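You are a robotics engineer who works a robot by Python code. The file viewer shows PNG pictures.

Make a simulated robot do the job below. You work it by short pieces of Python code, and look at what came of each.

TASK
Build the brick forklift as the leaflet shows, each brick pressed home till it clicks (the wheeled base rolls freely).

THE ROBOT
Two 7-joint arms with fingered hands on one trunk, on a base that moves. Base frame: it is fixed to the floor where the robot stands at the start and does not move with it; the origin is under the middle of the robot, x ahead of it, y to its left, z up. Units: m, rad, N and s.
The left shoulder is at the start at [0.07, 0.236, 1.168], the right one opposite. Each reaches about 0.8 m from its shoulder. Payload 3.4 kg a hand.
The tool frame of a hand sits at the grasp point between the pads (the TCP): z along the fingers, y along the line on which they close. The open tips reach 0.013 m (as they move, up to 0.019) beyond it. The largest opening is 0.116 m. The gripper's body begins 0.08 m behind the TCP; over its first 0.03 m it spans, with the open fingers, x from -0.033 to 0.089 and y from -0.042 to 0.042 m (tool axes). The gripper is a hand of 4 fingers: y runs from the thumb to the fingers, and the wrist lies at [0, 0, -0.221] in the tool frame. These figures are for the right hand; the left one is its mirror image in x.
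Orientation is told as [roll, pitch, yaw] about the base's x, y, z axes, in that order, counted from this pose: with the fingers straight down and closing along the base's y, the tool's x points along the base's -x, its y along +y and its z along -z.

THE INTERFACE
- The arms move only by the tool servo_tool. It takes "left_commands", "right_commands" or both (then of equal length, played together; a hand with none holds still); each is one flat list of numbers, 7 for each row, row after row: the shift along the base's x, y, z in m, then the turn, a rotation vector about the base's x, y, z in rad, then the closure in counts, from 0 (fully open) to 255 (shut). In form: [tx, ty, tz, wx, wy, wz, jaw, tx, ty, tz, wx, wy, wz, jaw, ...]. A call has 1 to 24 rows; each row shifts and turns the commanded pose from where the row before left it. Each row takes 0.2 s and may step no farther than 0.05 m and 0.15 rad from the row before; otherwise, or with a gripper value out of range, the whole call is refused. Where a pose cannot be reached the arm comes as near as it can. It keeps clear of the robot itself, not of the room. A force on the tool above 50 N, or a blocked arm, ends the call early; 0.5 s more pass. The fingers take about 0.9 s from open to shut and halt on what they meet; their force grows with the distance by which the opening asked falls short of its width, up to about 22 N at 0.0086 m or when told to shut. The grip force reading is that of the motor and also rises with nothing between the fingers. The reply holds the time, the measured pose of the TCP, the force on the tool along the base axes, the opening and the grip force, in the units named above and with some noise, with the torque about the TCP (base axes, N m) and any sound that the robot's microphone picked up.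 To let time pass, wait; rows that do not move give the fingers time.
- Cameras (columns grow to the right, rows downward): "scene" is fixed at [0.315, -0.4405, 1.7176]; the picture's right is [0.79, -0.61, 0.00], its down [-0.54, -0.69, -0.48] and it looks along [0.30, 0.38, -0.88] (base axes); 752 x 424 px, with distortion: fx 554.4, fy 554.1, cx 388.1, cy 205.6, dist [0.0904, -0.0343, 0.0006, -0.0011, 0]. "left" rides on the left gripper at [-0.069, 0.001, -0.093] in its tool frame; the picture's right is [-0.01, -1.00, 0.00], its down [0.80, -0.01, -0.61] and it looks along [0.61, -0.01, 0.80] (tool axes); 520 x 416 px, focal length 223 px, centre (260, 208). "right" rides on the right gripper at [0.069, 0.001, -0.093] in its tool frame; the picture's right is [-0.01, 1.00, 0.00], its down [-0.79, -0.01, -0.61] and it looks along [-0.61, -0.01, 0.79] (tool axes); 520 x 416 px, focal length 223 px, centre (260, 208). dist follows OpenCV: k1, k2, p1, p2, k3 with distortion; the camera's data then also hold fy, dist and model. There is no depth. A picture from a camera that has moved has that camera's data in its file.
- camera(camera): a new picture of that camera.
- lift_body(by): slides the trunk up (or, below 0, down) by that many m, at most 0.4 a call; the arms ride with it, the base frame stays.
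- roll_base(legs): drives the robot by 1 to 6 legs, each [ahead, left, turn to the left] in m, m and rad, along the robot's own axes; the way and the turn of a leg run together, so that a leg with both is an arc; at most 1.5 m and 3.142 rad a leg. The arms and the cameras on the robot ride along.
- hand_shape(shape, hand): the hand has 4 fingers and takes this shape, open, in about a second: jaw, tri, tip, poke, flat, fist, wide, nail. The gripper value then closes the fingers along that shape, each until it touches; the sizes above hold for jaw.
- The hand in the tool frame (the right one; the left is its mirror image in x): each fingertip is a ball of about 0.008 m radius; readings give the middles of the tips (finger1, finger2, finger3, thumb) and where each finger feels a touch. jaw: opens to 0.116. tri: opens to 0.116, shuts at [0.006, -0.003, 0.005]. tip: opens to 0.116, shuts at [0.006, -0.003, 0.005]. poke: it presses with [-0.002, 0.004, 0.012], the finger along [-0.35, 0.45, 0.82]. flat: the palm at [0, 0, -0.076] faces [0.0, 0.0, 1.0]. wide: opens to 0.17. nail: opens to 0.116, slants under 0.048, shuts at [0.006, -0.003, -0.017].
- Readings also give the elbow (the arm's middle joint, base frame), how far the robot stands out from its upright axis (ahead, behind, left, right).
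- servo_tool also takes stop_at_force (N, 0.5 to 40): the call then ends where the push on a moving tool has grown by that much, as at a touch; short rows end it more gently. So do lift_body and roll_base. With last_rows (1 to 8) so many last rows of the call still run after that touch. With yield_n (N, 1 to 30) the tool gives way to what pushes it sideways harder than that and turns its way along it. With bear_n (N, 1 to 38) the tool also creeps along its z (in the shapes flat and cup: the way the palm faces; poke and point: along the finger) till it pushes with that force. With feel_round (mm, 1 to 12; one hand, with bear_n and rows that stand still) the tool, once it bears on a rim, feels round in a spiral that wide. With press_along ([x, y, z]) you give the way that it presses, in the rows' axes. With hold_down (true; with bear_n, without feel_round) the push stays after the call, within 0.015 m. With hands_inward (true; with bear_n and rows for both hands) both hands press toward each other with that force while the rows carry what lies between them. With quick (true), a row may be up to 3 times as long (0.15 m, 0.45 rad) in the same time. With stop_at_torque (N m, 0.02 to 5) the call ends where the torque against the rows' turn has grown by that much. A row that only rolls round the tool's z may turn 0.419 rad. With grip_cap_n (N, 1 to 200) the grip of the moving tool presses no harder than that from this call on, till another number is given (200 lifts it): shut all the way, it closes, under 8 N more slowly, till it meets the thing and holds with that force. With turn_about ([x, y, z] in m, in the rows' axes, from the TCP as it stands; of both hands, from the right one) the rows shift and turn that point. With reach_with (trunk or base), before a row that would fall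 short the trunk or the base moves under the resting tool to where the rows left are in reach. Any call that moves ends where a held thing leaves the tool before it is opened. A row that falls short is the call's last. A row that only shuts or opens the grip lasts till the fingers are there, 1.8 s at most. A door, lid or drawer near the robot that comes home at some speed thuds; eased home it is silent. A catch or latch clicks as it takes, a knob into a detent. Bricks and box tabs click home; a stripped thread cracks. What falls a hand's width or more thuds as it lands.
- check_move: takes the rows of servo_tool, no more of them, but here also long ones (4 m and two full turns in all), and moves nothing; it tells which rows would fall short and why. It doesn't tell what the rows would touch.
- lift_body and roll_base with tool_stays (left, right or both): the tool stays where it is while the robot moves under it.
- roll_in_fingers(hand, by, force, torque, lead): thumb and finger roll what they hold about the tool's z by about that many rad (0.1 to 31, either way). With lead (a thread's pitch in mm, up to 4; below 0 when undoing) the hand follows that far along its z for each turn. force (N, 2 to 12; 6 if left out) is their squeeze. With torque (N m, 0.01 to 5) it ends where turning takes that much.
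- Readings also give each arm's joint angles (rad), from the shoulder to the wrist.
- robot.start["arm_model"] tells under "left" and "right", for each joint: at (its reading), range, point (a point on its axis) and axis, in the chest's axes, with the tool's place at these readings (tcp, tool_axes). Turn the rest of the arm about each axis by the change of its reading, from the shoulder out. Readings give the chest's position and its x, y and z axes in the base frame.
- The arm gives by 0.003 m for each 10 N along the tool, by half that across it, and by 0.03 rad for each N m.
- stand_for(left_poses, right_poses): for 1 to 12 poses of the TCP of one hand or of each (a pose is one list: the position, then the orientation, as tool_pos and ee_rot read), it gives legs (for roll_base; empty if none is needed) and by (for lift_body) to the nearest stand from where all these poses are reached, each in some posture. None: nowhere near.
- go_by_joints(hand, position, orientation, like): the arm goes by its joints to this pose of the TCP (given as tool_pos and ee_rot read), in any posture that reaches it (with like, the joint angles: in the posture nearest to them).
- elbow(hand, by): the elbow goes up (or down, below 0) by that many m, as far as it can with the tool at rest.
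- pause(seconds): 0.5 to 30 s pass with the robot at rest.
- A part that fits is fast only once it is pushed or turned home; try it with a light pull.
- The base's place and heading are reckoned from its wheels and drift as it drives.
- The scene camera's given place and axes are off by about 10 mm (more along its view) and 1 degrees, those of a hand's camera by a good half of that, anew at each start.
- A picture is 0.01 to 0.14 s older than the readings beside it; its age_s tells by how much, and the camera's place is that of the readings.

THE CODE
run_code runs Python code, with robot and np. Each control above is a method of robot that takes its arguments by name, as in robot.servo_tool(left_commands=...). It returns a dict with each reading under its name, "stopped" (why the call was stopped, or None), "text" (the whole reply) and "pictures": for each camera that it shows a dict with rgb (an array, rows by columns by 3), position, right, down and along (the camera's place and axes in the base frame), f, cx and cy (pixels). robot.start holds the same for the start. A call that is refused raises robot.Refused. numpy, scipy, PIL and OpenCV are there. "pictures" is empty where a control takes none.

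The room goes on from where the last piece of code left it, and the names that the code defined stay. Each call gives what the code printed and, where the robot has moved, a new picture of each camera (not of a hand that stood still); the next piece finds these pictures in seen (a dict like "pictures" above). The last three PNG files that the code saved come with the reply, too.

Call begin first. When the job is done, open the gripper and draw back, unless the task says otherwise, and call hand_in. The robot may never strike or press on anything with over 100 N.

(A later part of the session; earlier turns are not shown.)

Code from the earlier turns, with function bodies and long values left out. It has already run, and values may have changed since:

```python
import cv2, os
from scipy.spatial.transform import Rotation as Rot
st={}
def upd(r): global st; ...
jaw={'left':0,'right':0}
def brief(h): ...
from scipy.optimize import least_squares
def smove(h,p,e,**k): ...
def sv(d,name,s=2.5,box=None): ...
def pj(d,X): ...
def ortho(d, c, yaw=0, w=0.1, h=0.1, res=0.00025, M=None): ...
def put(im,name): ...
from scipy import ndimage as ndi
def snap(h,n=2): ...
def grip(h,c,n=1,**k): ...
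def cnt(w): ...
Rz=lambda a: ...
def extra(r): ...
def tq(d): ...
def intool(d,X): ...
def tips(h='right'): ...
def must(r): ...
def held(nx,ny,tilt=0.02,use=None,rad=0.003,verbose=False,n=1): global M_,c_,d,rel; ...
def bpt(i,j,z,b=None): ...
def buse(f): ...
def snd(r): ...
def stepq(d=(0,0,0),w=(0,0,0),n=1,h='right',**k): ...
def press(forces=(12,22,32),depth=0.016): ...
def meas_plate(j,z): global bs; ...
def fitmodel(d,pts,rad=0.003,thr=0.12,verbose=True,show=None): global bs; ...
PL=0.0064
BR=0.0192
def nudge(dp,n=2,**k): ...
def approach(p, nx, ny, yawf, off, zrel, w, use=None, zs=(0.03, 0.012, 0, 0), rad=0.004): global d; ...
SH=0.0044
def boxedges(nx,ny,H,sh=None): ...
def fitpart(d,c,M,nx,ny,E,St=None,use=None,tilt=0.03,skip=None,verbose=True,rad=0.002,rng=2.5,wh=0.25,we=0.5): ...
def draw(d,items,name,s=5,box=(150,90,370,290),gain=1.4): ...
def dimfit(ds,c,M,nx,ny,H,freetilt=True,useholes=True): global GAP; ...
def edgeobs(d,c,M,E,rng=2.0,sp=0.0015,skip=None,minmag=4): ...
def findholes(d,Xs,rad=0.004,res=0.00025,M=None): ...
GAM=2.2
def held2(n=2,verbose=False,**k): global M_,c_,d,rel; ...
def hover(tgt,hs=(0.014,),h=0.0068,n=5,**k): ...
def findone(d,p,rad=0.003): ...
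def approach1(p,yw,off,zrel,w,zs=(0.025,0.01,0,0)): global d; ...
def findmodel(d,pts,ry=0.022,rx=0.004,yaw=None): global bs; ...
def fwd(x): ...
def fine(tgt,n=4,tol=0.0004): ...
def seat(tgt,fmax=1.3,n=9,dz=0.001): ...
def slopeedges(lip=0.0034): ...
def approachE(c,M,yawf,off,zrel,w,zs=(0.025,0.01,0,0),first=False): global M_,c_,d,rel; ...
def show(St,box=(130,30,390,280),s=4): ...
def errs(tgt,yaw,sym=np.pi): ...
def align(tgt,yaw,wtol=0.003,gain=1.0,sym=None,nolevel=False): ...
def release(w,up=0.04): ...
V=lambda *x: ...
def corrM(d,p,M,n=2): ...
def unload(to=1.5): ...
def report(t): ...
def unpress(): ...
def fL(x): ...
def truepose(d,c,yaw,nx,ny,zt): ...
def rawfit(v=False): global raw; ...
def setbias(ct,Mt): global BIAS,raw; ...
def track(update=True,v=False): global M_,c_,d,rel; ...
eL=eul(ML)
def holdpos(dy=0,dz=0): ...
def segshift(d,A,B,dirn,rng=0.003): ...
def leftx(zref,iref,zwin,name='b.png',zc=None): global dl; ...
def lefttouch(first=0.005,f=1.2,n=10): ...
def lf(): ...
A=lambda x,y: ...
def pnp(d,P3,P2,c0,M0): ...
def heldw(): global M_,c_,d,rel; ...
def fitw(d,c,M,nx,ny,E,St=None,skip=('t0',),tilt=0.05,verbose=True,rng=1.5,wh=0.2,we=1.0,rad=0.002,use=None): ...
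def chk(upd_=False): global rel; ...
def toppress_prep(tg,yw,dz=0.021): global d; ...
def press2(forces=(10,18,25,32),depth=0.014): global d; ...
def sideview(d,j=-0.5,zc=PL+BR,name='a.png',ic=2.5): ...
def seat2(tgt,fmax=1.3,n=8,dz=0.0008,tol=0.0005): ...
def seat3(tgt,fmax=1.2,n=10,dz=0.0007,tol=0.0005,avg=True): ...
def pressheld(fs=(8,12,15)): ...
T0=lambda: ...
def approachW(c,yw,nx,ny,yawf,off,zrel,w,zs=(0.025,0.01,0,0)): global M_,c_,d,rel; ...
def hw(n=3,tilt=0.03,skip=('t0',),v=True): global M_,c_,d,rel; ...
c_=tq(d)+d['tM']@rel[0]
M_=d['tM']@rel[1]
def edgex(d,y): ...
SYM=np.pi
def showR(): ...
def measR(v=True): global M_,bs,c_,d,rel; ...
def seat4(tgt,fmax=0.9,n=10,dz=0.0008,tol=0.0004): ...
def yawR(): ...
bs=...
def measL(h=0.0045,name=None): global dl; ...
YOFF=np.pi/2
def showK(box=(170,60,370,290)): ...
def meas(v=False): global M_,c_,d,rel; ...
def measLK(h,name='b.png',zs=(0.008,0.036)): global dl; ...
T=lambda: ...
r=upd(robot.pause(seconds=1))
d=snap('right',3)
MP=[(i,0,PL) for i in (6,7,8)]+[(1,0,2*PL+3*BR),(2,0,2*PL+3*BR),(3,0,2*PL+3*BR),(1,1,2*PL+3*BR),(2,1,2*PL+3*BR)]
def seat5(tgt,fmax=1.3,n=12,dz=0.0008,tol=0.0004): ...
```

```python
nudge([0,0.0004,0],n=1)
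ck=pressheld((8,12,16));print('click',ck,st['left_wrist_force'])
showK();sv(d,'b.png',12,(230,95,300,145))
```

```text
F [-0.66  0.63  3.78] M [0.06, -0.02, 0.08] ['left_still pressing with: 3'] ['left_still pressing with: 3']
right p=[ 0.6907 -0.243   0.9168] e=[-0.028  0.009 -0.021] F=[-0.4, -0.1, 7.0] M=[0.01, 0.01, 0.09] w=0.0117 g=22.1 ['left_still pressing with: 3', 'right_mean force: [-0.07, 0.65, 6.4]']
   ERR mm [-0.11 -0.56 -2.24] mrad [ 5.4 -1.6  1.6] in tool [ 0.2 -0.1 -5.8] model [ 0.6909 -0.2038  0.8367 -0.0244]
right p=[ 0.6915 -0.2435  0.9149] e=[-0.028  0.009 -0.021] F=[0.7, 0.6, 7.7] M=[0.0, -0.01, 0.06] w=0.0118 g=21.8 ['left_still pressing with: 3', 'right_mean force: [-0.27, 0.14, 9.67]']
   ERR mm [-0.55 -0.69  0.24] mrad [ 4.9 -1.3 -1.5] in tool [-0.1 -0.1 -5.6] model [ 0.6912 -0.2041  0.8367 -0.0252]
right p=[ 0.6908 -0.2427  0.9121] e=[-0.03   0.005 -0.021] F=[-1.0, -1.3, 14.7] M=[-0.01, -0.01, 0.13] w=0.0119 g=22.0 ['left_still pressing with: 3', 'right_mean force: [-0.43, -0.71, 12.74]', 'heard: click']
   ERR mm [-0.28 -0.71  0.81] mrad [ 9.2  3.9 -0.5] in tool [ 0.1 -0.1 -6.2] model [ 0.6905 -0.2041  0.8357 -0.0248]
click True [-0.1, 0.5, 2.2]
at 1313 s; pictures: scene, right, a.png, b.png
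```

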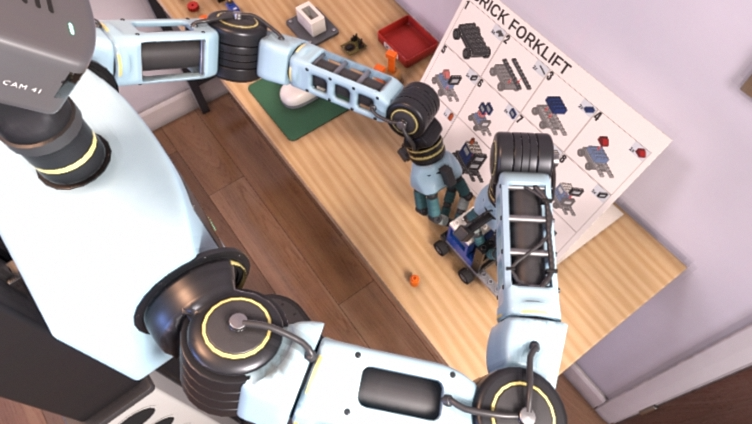

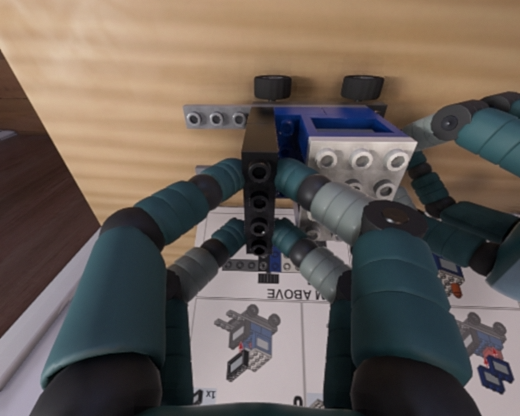

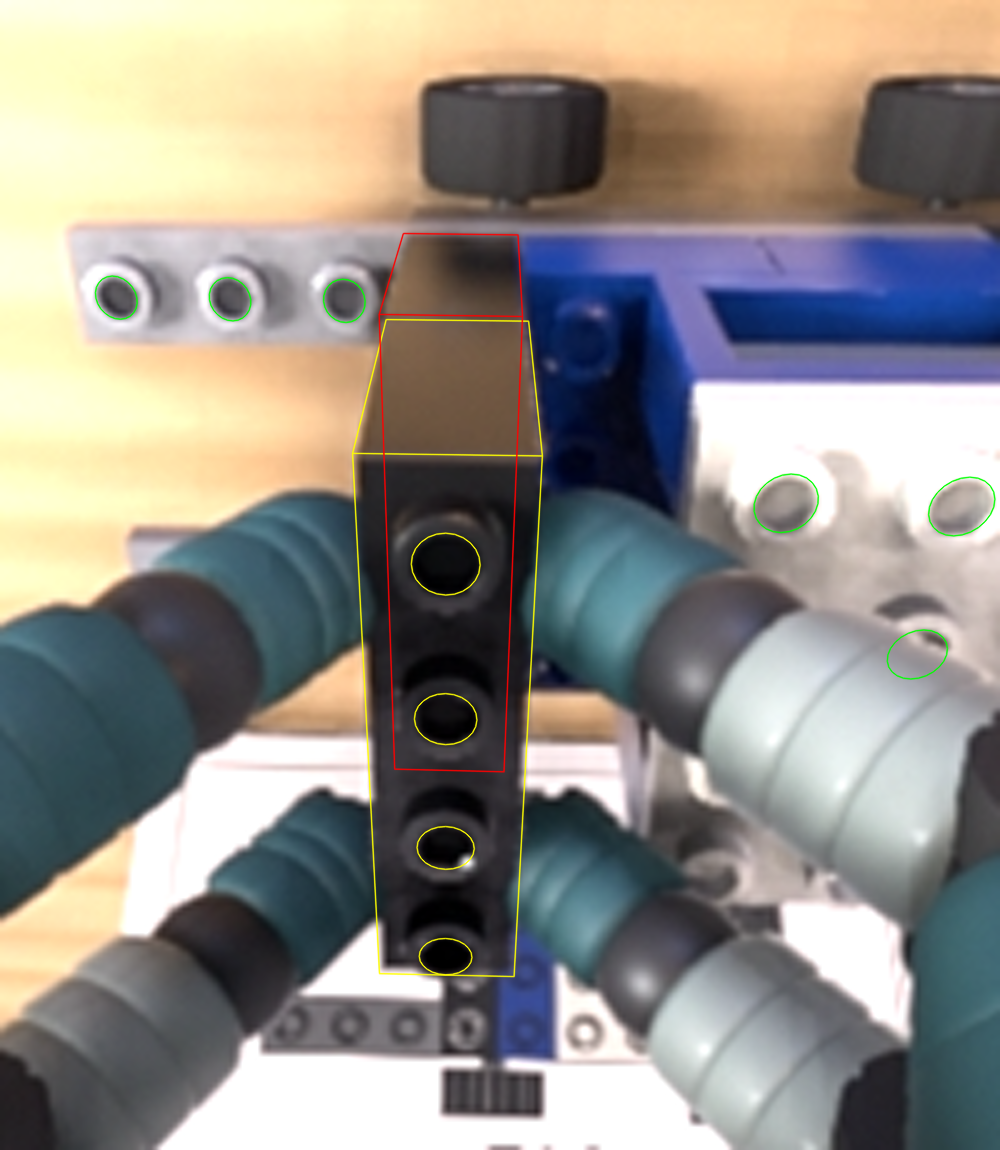

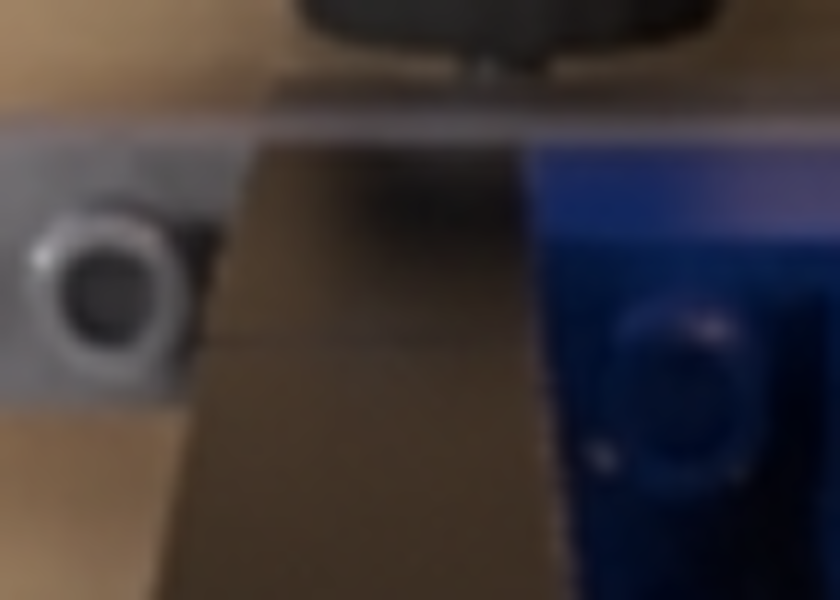

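```python
unload(1.0)
stepq(n=4,grip_cap_n=2)
grip('right',cnt(0.021),3,grip_cap_n=200);print(brief('right'),st['left_wrist_force'])
must(stepq([0,0,0.008],n=4));must(stepq([0,0,0.03],n=5))
must(stepq([0,0.0005,0.003],n=3,h='left'));must(stepq([0,0.012,0.012],n=4,h='left'))
must(smove('left',[0.69,-0.05,0.91],eL));grip('left',0,3)
upd(robot.pause(seconds=0.5))
d=snap('right',3);findmodel(d,MP,ry=0.01,rx=0.003)
dl=snap('left',3);sv(dl,'b.png',6,(190,150,330,310))
```

```text
F [0.78, -0.82, 1.55]
right p=[ 0.691  -0.2451  0.9146] e=[-0.031  0.011 -0.021] F=[0.6, 0.0, 1.7] M=[0.02, -0.01, 0.02] w=0.0123 g=2.7 ['left_still pressing with: 3', 'right_mean force: [0.44, -0.7, 2.55]']
right p=[ 0.6911 -0.2451  0.9141] e=[-0.029  0.011 -0.021] F=[1.3, -0.5, 0.2] M=[-0.01, -0.01, 0.01] w=0.0202 g=0.1 [-0.1, 0.7, 2.6]
right p=[ 0.6906 -0.2441  0.9223] e=[-0.029  0.011 -0.021] F=[0.4, -0.4, 0.4] M=[0.0, -0.02, -0.02] w=0.0203 g=0.0 ['left_still pressing with: 3']
right p=[ 0.6917 -0.2428  0.9521] e=[-0.029  0.011 -0.021] F=[-0.7, -0.7, 0.0] M=[0.03, 0.01, 0.01] w=0.0215 g=0.1 ['left_still pressing with: 3']
left p=[ 0.6937 -0.1418  0.8358] e=[0.001 0.513 1.579] F=[0.3, -0.7, -0.1] M=[-0.01, -0.01, 0.01] w=0.0 g=22.5 []
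left p=[ 0.6944 -0.1303  0.8486] e=[0.001 0.513 1.579] F=[0.3, 0.4, -0.2] M=[-0.01, 0.01, -0.01] w=0.0 g=22.1 []
left p=[ 0.6916 -0.0513  0.9107] e=[0.    0.529 1.571] F=[0.6, 0.0, -0.2] M=[0.01, 0.01, 0.01] w=0.0 g=21.9 []
   shift [-0.2 -9.2] score 0.40000004 next 0.24839586
   model [ 0.6902 -0.2137  0.8365 -0.0329] n 8 / 8 rms 0.21
at 1330 s; pictures: scene, right, left, b.png
```

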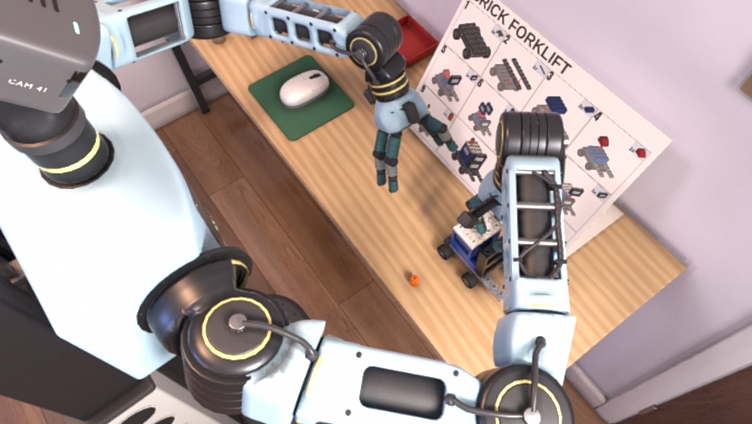

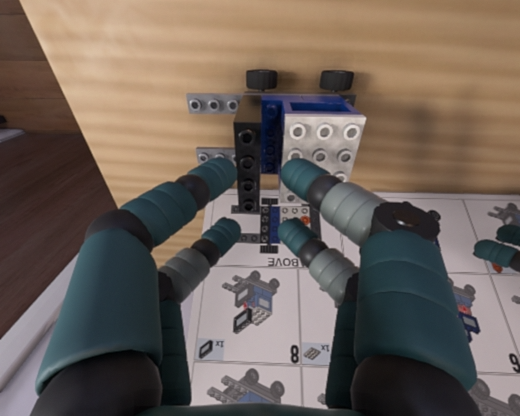

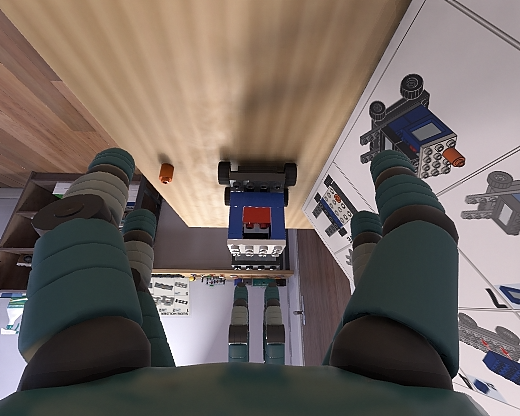

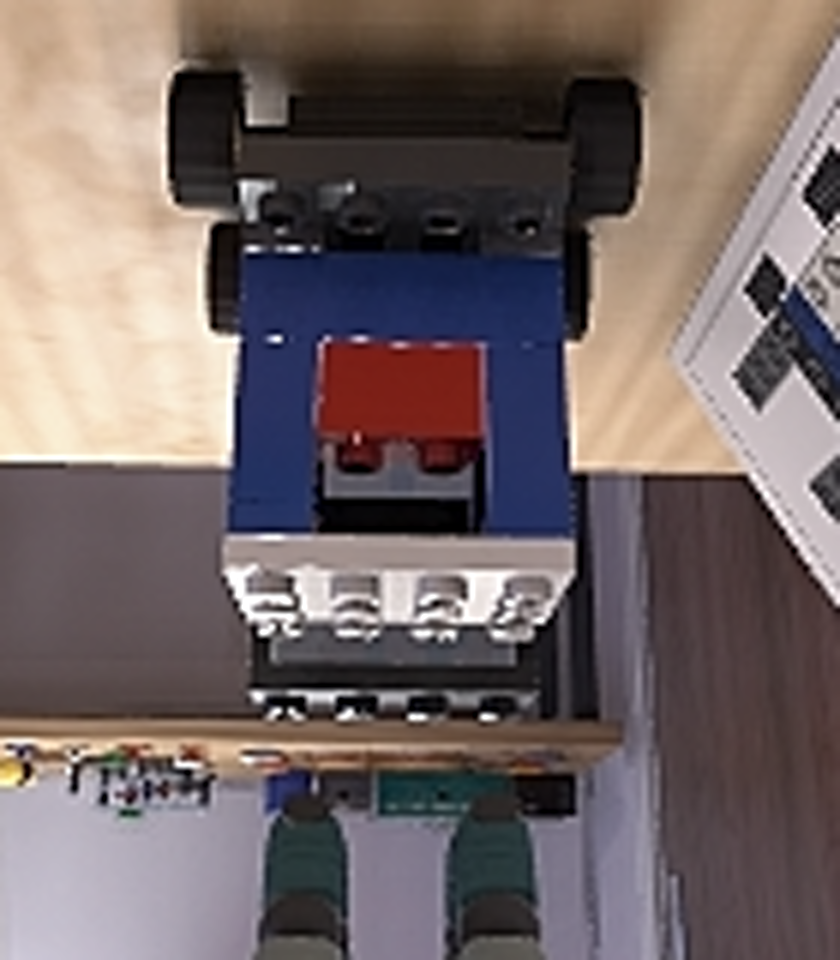

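```python
grip('right',cnt(0.08),3);upd(robot.pause(seconds=0.5));d=snap('right',4)
sv(d,'b.png',6,(190,100,380,270))
must(smove('right',[0.60,-0.19,0.95],[0,0,0]))
og=approach1(V(0.5764,-0.1872,0.8237),0.0,0.019,-0.0035,0.024,zs=(0.025,0.01,0,0))
sv(d,'a.png',7,(200,110,320,230))
```

```text
right p=[ 0.6001 -0.1904  0.9507] e=[-0.001 -0.002  0.002] F=[-0.4, 0.5, -0.5] M=[-0.02, 0.01, 0.03] w=0.0799 g=0.0 []
[ 0.5757 -0.1864  0.8237]
    [ 0.5759 -0.1861  0.8237] in tool [18.76  0.7  22.36] [-0.2, 0.2, 0.5]
    [ 0.5767 -0.1871  0.8237] in tool [18.74  0.33  5.28] [0.3, -0.2, 0.0]
    [ 0.5774 -0.1876  0.8237] in tool [18.8   0.   -2.69] [-0.7, 0.2, 0.3]
    [ 0.5767 -0.1865  0.8237] in tool [18.56  0.85 -3.53] [-0.7, 0.7, 0.1]
at 1341 s; pictures: scene, right, b.png, a.png
```

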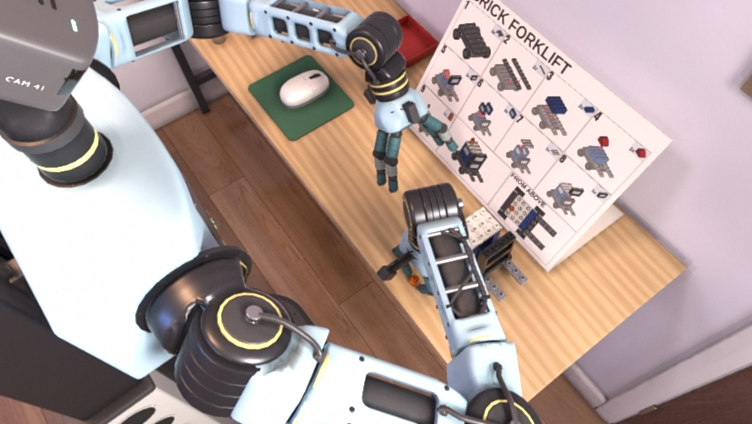

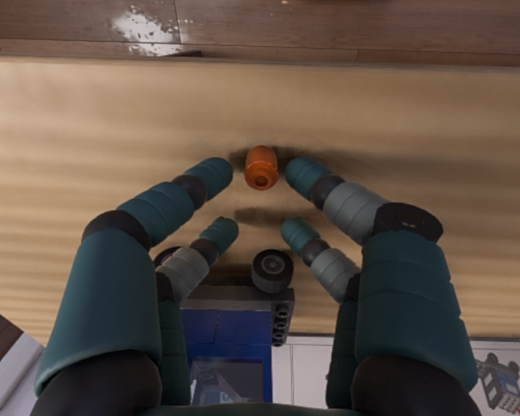

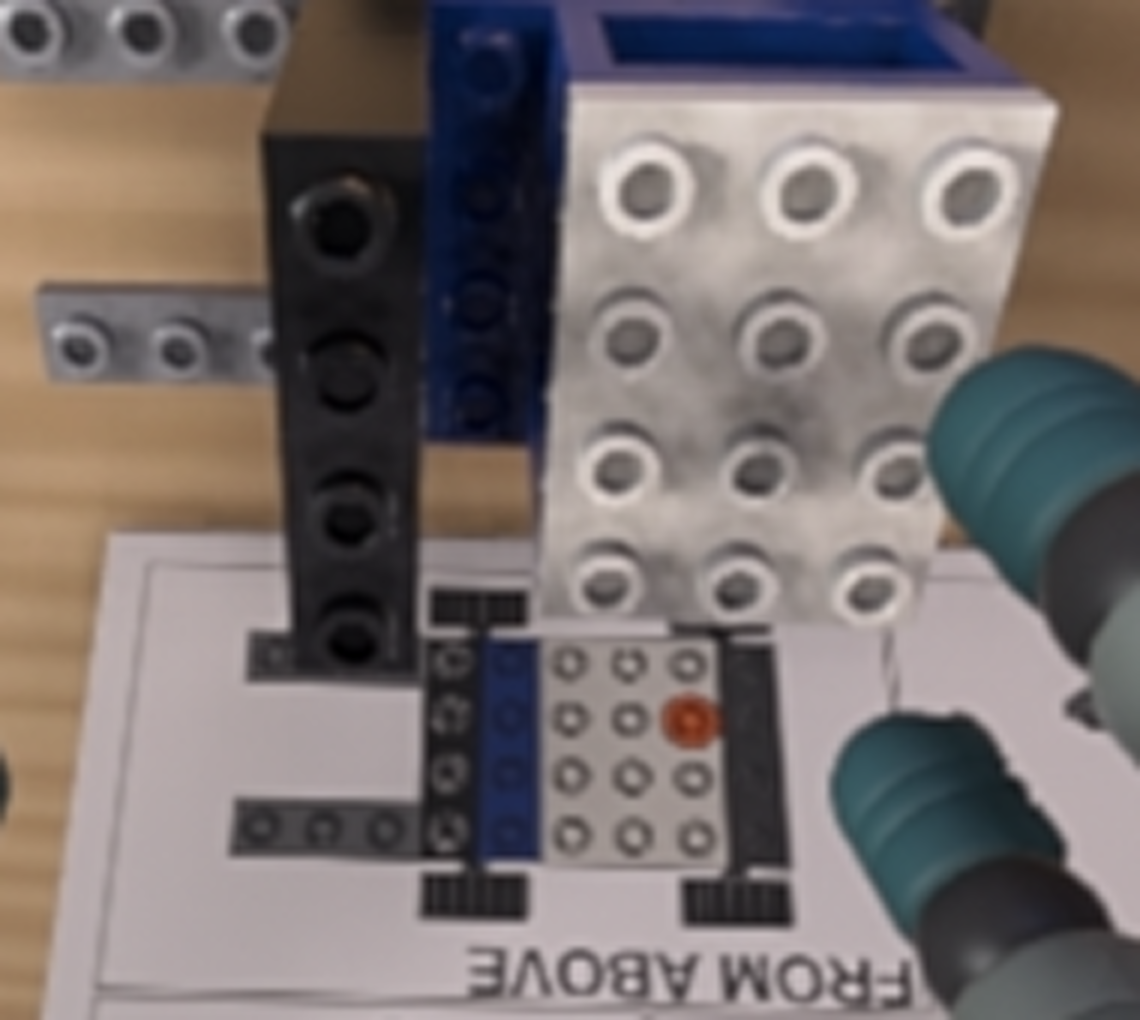

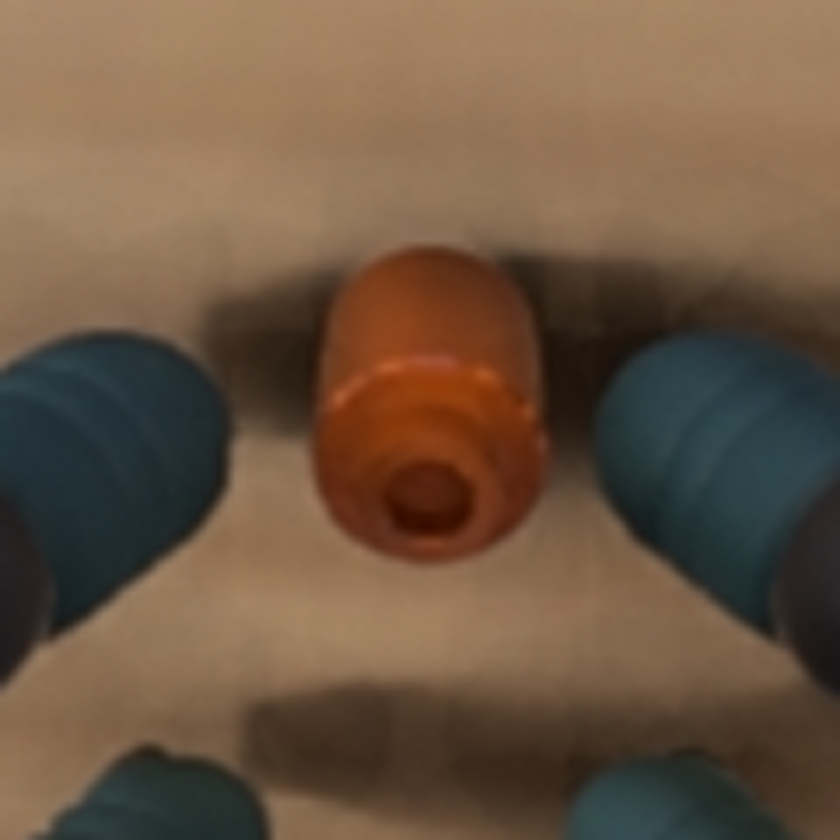

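```python
RO=0.0079
def ringobs(d,c,M,z,angs,r=RO,rng=2.0):
    im=(np.clip(d['rgb'],0,None)/100)**GAM*100/GAM;out=[];ss=np.arange(-rng-1,rng+1.01,0.25)
    for a in angs:
        P=V(r*np.cos(a),r*np.sin(a),z);P2=V(r*np.cos(a+0.05),r*np.sin(a+0.05),z)
        u0,u1=pj(d,c+np.array([P,P2])@M.T);tv=(u1-u0)/np.linalg.norm(u1-u0);nv=np.array([-tv[1],tv[0]])
        pts=u0+ss[:,None,None]*nv+np.array([-0.7,0,0.7])[None,:,None]*tv
        prof=np.stack([ndi.map_coordinates(im[...,ch],[pts[...,1],pts[...,0]],order=1).mean(1) for ch in range(3)],1)
        g=np.linalg.norm(ndi.gaussian_filter1d(prof,2.0,axis=0,order=1),axis=1)*4;i=4+g[4:-4].argmax()
        if g[i]<3 or i in(4,len(g)-5): continue
        o=ss[i]+0.25*0.5*(g[i-1]-g[i+1])/(g[i-1]-2*g[i]+g[i+1]);out.append((P,nv,(u0+o*nv)@nv))
    return out
def fitcyl(d,c,M,ztool=None,tilt=0.05,v=True):
    # local frame = world axes tilted; camera on the -x side
    c=np.array(c,float);M0=M.copy();x=np.r_[c,0,0]
    for it in range(3):
        Mx=M0@Rot.from_rotvec([x[3],x[4],0]).as_matrix()
        o=findholes(d,[x[:3]],0.003 if it==0 else 0.0015,M=Mx)[0]
        eo=ringobs(d,x[:3],Mx,-SH-BR,np.pi+np.linspace(-1.2,1.2,17),rng=3 if it==0 else 1.5)+ringobs(d,x[:3],Mx,-SH,np.linspace(-0.8,0.8,13),rng=3 if it==0 else 1.5)
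        EP=np.array([e[0] for e in eo]);EN=np.array([e[1] for e in eo]);ED=np.array([e[2] for e in eo])
        def f(y):
            My=M0@Rot.from_rotvec([y[3],y[4],0]).as_matrix()
            return np.r_[(pj(d,y[None,:3])[0]-o[:2])/0.3,((pj(d,y[:3]+EP@My.T)*EN).sum(1)-ED)/0.5,y[3:5]/tilt,(intool(d,y[:3])[2]-ztool)/0.0003 if ztool is not None else 0]
        s=least_squares(f,x,x_scale=0.001,loss='soft_l1');x=s.x
    Mx=M0@Rot.from_rotvec([x[3],x[4],0]).as_matrix()
    if v: print('   cyl',x[:3],'in tool',(intool(d,x[:3])*1000).round(2),'axis',(Mx[:,2]*1000).round(0)[:2],'n',len(eo),'rms',(s.fun[2:-3].std()*0.5).round(2),'hole',(s.fun[:2]*0.3).round(2))
    return x[:3],Mx
def showO(extra=[],box=(200,90,340,230),s=7):
    th=np.linspace(0,2*np.pi,25);E=[]
    for z in (-SH,-SH-BR):
        E+=[(V(RO*np.cos(a),RO*np.sin(a),z),V(RO*np.cos(b),RO*np.sin(b),z),V(np.cos(a),np.sin(a),0),V(0,0,1.) if z==-SH else V(np.cos(a),np.sin(a),0),'') for a,b in zip(th[:-1],th[1:])]
    draw(d,[(c_,M_,E,[V(0,0,0)],(255,255,0)),(np.zeros(3),np.eye(3),[],extra,(0,255,0))],'a.png',s,box,gain=1.3)
nudge(d['tM']@V(-0.0003,0.0007,0),n=1)
d=snap('right',3);c_,M_=fitcyl(d,og,np.eye(3),tilt=0.002);rel=(intool(d,c_),d['tM'].T@M_)
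fitcyl(d,og,np.eye(3),ztool=intool(d,V(c_[0],c_[1],0.8237))[2])
showO()
```

```text
F [-0.08 -0.26  0.17] M [-0.03, 0.01, 0.02] [] []
   cyl [ 0.5775 -0.1869  0.8217] in tool [18.3  -0.12 -1.08] axis [ 0. -0.] n 30 rms 0.09 hole [ 0.23 -0.29]
   cyl [ 0.5761 -0.187   0.8235] in tool [19.68 -0.18 -2.91] axis [-31.  -6.] n 29 rms 0.1 hole [ 0.07 -1.03]
at 1342 s; pictures: scene, a.png
```

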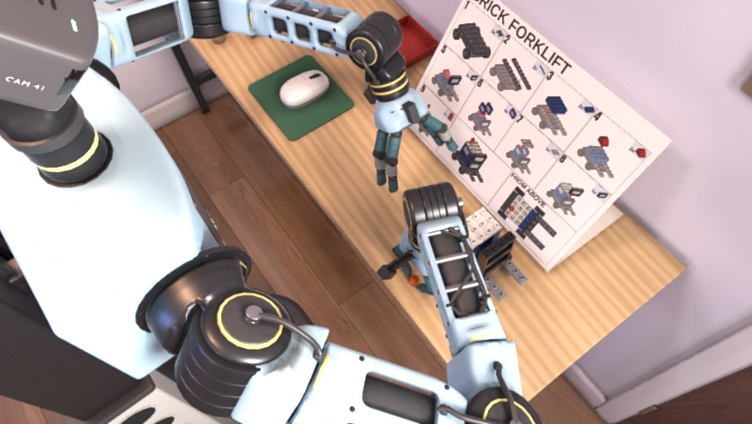

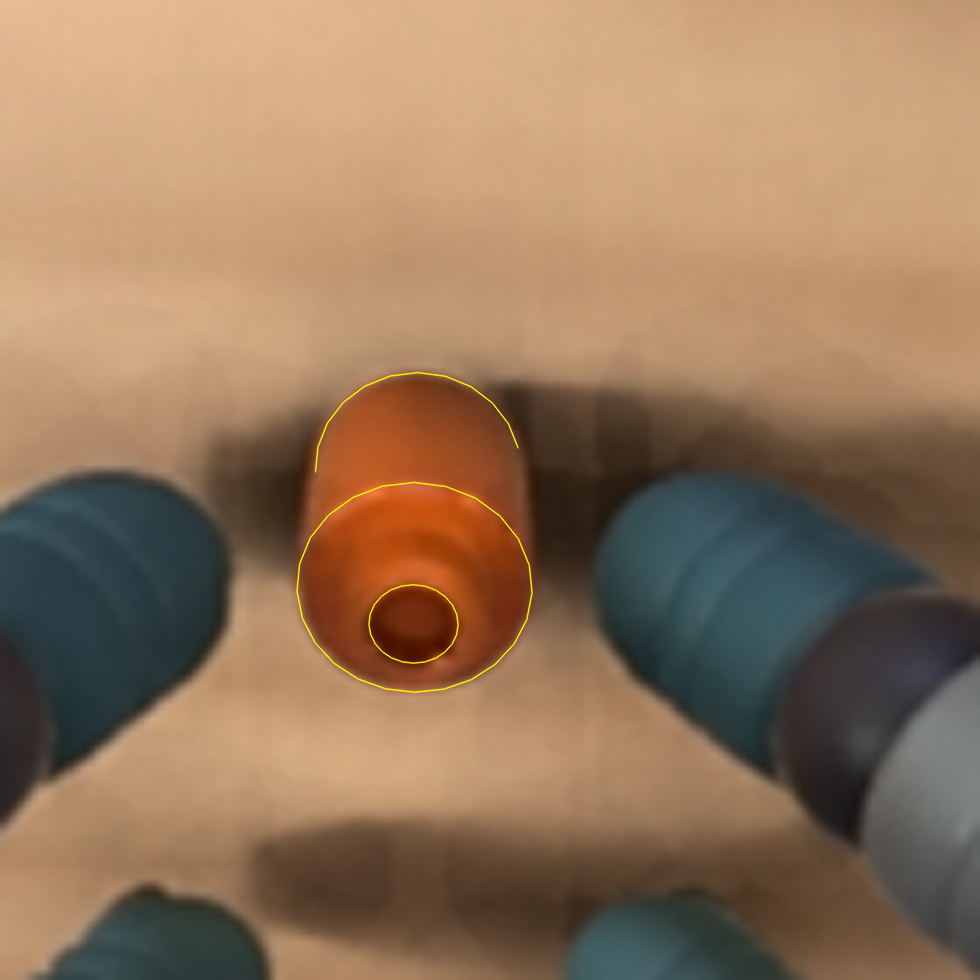

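```python
RO=0.0077
import functools
_ro=ringobs
def ringobs(d,c,M,z,angs,r=None,rng=2.0): return _ro(d,c,M,z,angs,r=RO,rng=rng)
for k in range(3):
    d=snap('right',3);c_,M_=fitcyl(d,c_,np.eye(3),tilt=0.002);e=intool(d,c_)-V(0.019,0,-0.0034)
    if np.abs(e).max()<0.0006: break
    nudge(d['tM']@e*0.8,n=1)
rel=(intool(d,c_),d['tM'].T@M_);z0=rel[0][2]
def ho(v=True,tilt=0.05,zt=None):
    global d,c_,M_,rel
    d=snap('right',3);c_,M_=fitcyl(d,tq(d)+d['tM']@rel[0],d['tM']@rel[1],ztool=zt,tilt=tilt,v=v);rel=(intool(d,c_),d['tM'].T@M_)
jaw['right']=cnt(0.007)
stepq(n=8,grip_cap_n=5);ho(zt=z0-0.0004);print(tips(),st.get('right_touch'))
must(stepq([0,0,0.02],n=6));ho(zt=z0-0.0004);r0=rel;ho();rel=r0;print(tips(),st.get('right_touch'))
showO()
```

```text
cyl [ 0.5766 -0.1869  0.8233] in tool [19.17 -0.11 -2.78] axis [ 0. -0.] n 30 rms 0.1 hole [ 0.2  -0.13]
F [ 0.41 -0.2  -0.13] M [-0.01, -0.02, 0.0] [] []
   cyl [ 0.5766 -0.187   0.8236] in tool [18.43 -0.79 -3.31] axis [-0. -0.] n 29 rms 0.1 hole [-0.01  0.01]
F [-0.22  0.04 -0.15] M [0.01, 0.0, -0.01] [] []
   cyl [ 0.5773 -0.1868  0.8237] in tool [19.33 -0.45 -3.25] axis [ 0. -0.] n 29 rms 0.09 hole [ 0.03 -0.22]
right p=[ 0.5969 -0.1872  0.8208] e=[-0.005  0.002  0.001] F=[-0.5, -0.5, 1.2] M=[-0.02, -0.01, -0.01] w=0.0086 g=4.4 ['right_mean force: [-0.04, -0.15, -0.03]']
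   cyl [ 0.577  -0.1859  0.8241] in tool [19.57  0.44 -3.64] axis [-1.  4.] n 30 rms 0.12 hole [ 0.09 -0.04]
tips y [ 14.1   6.9  -7.8 -13.1] z [5.1 1.9 2.7 5. ] [[0.019, 0.008, 0.0054], None, None, [0.019, -0.0069, 0.005]]
right p=[ 0.596  -0.1871  0.8405] e=[-0.005  0.002  0.003] F=[-0.5, 0.8, -0.9] M=[0.0, -0.01, 0.01] w=0.0085 g=4.4 []
   cyl [ 0.5763 -0.186   0.844 ] in tool [19.55  0.43 -3.6 ] axis [1. 5.] n 30 rms 0.09 hole [ 0.05 -0.09]
   cyl [ 0.5765 -0.186   0.8437] in tool [19.35  0.43 -3.33] axis [5. 5.] n 30 rms 0.08 hole [ 0.05 -0.  ]
tips y [ 14.1   6.9  -7.8 -13.1] z [5.1 1.9 2.7 5. ] [[0.0191, 0.0085, 0.0046], None, None, [0.018, -0.0068, 0.0048]]
at 1347 s; pictures: scene, right, a.png
```

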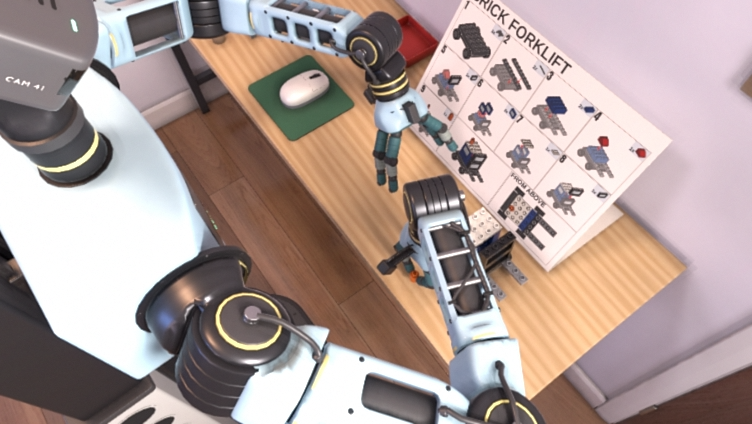

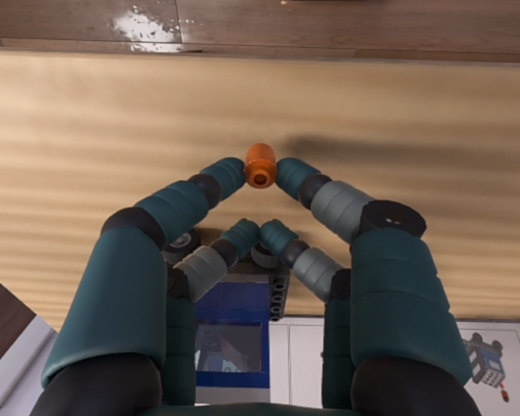

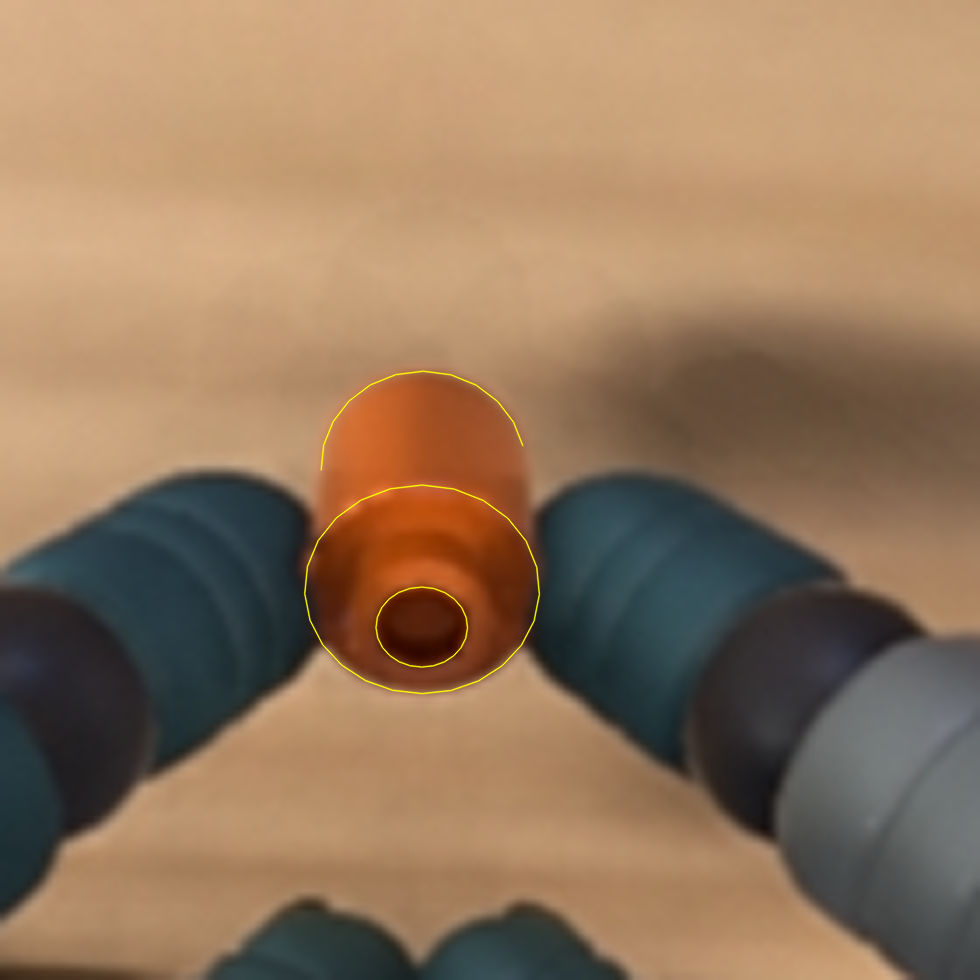

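```python
ZO=rel[0][2];HB=BR+SH;ZS=2*PL+3*BR
T=lambda:bpt(1,1,2*PL+4*BR);t=T()
must(smove('right',[0.596,-0.187,0.955],[0,0,0],step=0.02))
must(smove('right',[t[0]+0.0195,t[1],0.955],[0,0,0],step=0.02))
must(smove('right',[t[0]+0.0195,t[1],0.94],[0,0,0]));upd(robot.pause(seconds=0.5))
ho(zt=ZO)
MP=[(i,0,ZS) for i in (1,2,3)]+[(3,1,ZS),(5,0,PL+4*BR),(7,0,PL),(8,0,PL)]
findmodel(d,MP,ry=0.007,rx=0.003)
def errO():
    e=(T()-V(0,0,HB))-(c_-M_[:,2]*HB);print('   ERR',(e*1000).round(2),'axis',(M_[:,2]*1000).round(0)[:2],'model',bs);return e
errO();showO([bpt(*p) for p in MP]+[bpt(1,1,ZS)],(150,70,330,230),6)
dl=snap('left',3);sv(dl,'b.png',8,(205,200,315,320))
```

```text
right p=[ 0.5961 -0.189   0.955 ] e=[ 0.001  0.005 -0.001] F=[-0.7, -0.6, -0.5] M=[-0.02, 0.01, 0.0] w=0.0085 g=3.8 ['right_touch: [[0.0188, 0.0078, 0.0052], -, -, [0.0189, -0.0069, 0.0051]]']
right p=[ 0.702  -0.1881  0.9539] e=[ 0.005 -0.003  0.001] F=[-0.3, -0.9, -0.1] M=[0.04, 0.0, -0.02] w=0.0085 g=4.2 ['right_touch: [[0.0196, 0.0078, 0.0052], -, -, [0.0189, -0.0074, 0.0058]]']
right p=[ 0.7027 -0.1892  0.9399] e=[-0.007 -0.003 -0.001] F=[0.2, -0.2, -0.3] M=[0.01, 0.01, 0.02] w=0.0085 g=4.3 ['right_touch: [[0.0197, 0.0073, 0.0054], -, -, [0.0196, -0.0067, 0.0057]]']
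   cyl [ 0.6826 -0.1885  0.9433] in tool [19.5   0.46 -3.7 ] axis [4. 5.] n 28 rms 0.36 hole [0.12 0.15]
   shift [-0.6 -0.6] score 0.40000004 next 0.1442559
   model [ 0.6902 -0.2151  0.8357 -0.0343] n 6 / 7 rms 0.18
   ERR [  0.52  -2.24 -18.02] axis [4. 5.] model [ 0.6902 -0.2151  0.8357 -0.0343]
at 1352 s; pictures: scene, right, a.png, b.png
```

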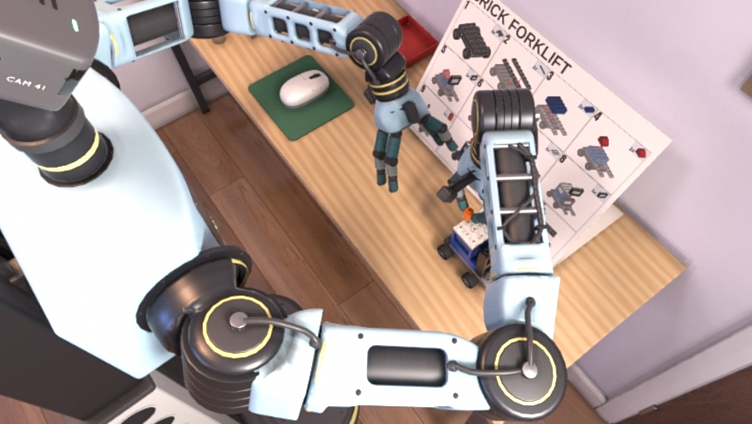

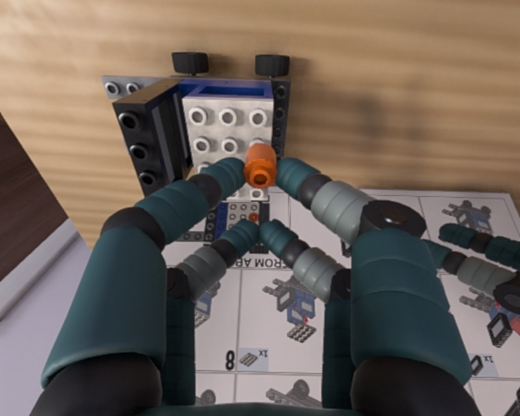

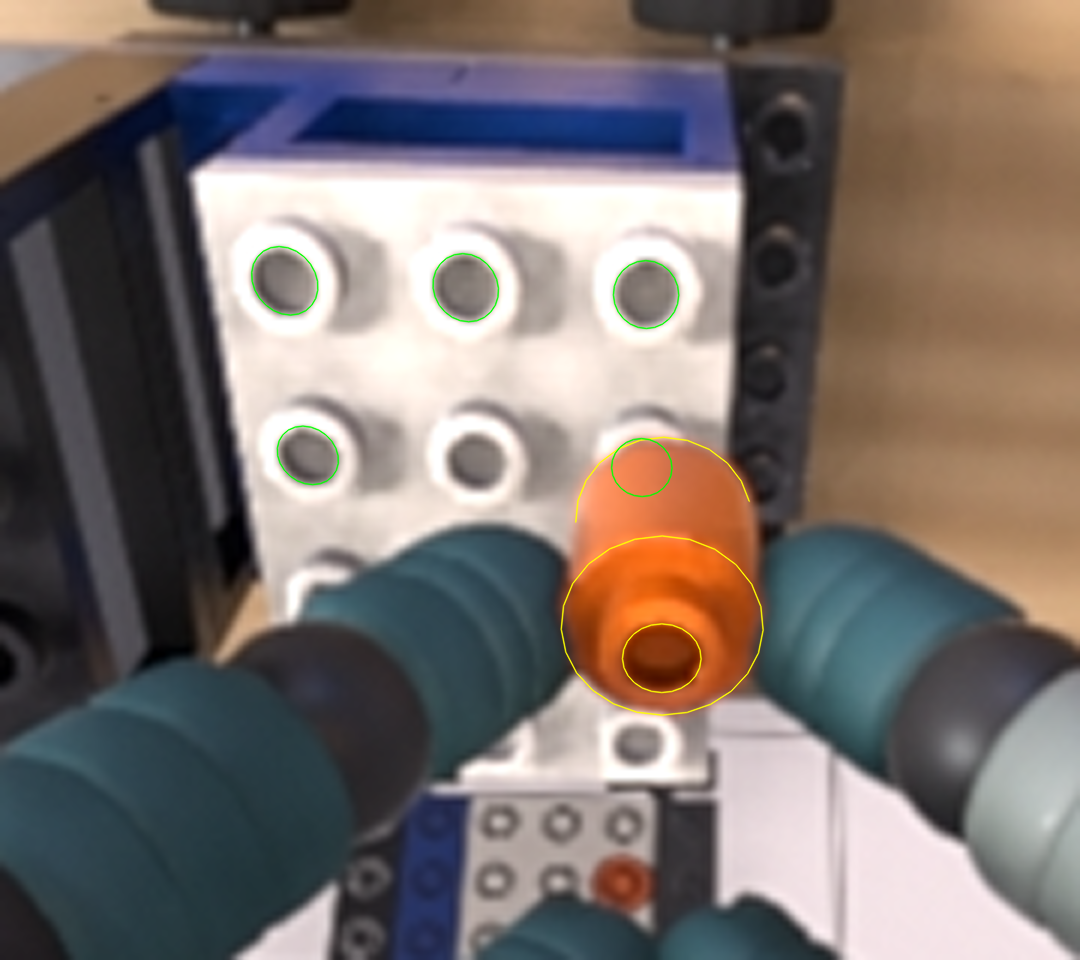

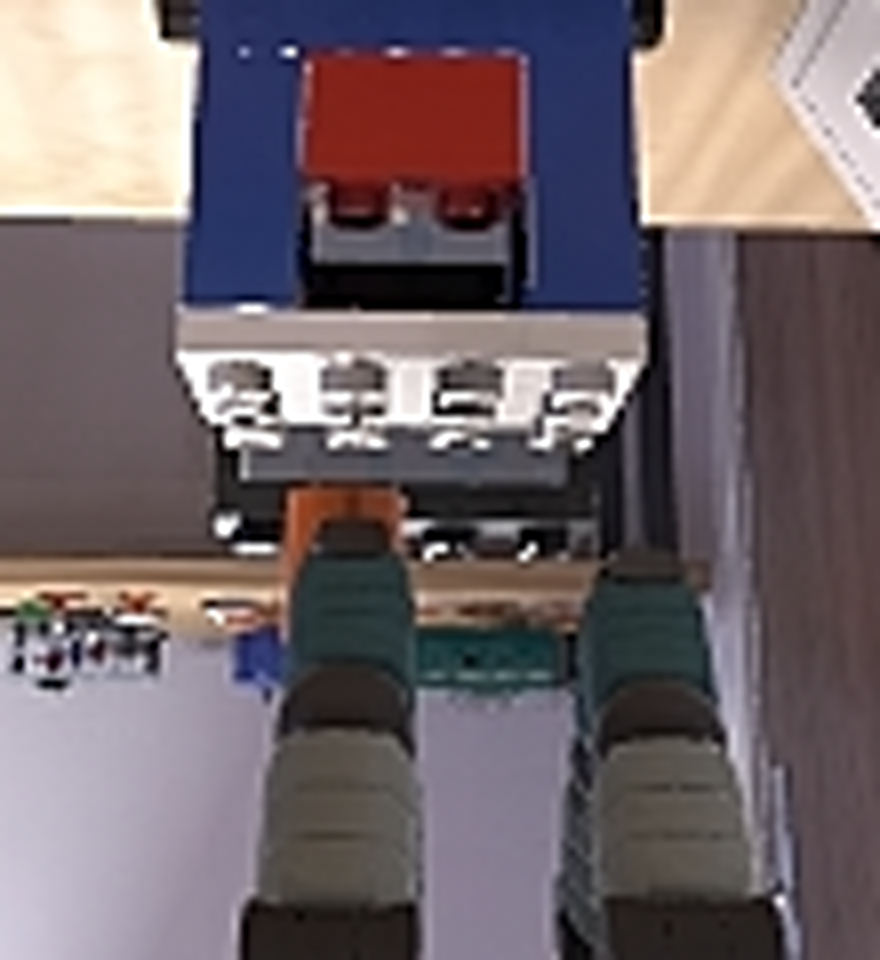

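```python
MP=[(i,0,ZS) for i in (1,2,3)]+[(3,1,ZS),(2,1,ZS),(5,0,PL+4*BR),(5,1,PL+4*BR)]
def mo():
    global d,c_,M_
    ho(v=False,zt=ZO,tilt=0.03);fitmodel(d,MP,verbose=False);return errO()
def measLO(h,name=None):
    global dl
    dl=snap('left',4);ex=Rz(bs[3])[:,0];ez=V(0,0,1);ZR=ZS-SH
    B=lambda j,z:bpt(0.5,j,z)
    rx=[segshift(dl,B(j,ZR-PL+0.0008),B(j,ZR-0.0008),ex,rng=0.003) for j in (-0.5,3.5)];dx=np.mean(rx)*ex
    rz=[segshift(dl,B(j,ZR-PL)+dx,B(j+0.7,ZR-PL)+dx,ez,rng=0.0025) for j in (-0.3,2.6)];dz=np.mean(rz)*ez
    O=lambda x,z:bpt(1,1,ZR+h+z)+dx+dz+x*ex
    ox=[segshift(dl,O(s*RO,0.0003),O(s*RO,0.004),ex,rng=0.002) for s in (-1,1)]
    print('   L: roof',np.round(np.r_[rx,rz]*1000,2),'beacon edges',np.round(np.r_[ox]*1000,2),'x err',round(np.mean(ox)*1000,2))
    if name:
        im,_=ortho(dl,bpt(1,1,ZR+0.005)+dx+dz,M=np.stack([ex,ez,V(0,0,0)],1),w=0.07,h=0.045,res=0.00007);im=np.clip(im*1.1,0,255).astype('u1')
        for x_ in (-0.0079,0.0079):
            i=int((x_+0.035)/0.00007)
            for y0 in range(0,640,30): cv2.line(im,(i,y0),(i,y0+8),(0,255,255),1)
        put(im,name)
    return np.mean(ox)
e=mo();nudge(e+V(0,0,0.0075),n=4);e=mo()
if np.abs(e[:2]).max()>0.0005: nudge([e[0]*0.8,e[1]*0.8,0],n=1);e=mo()
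xe=measLO(-e[2],'b.png');showO([bpt(*p) for p in MP],(150,70,330,230),6)
```

```text
ERR [  0.24  -2.08 -17.41] axis [4. 5.] model [ 0.6901 -0.2149  0.8363 -0.0264]
F [ 0.32 -0.2   0.14] M [-0.01, 0.01, 0.03] [] []
   ERR [-0.69  0.21 -8.03] axis [ 8. -2.] model [ 0.69   -0.2134  0.8358 -0.0265]
F [-0.21 -0.08  0.23] M [0.0, 0.0, -0.01] [] []
   ERR [-0.7   0.18 -8.11] axis [ 8. -3.] model [ 0.69   -0.2134  0.8358 -0.0268]
   L: roof [0.7 0.8 0.4 1.1] beacon edges [-2.  -0.2] x err -1.1
at 1355 s; pictures: scene, right, b.png, a.png
```

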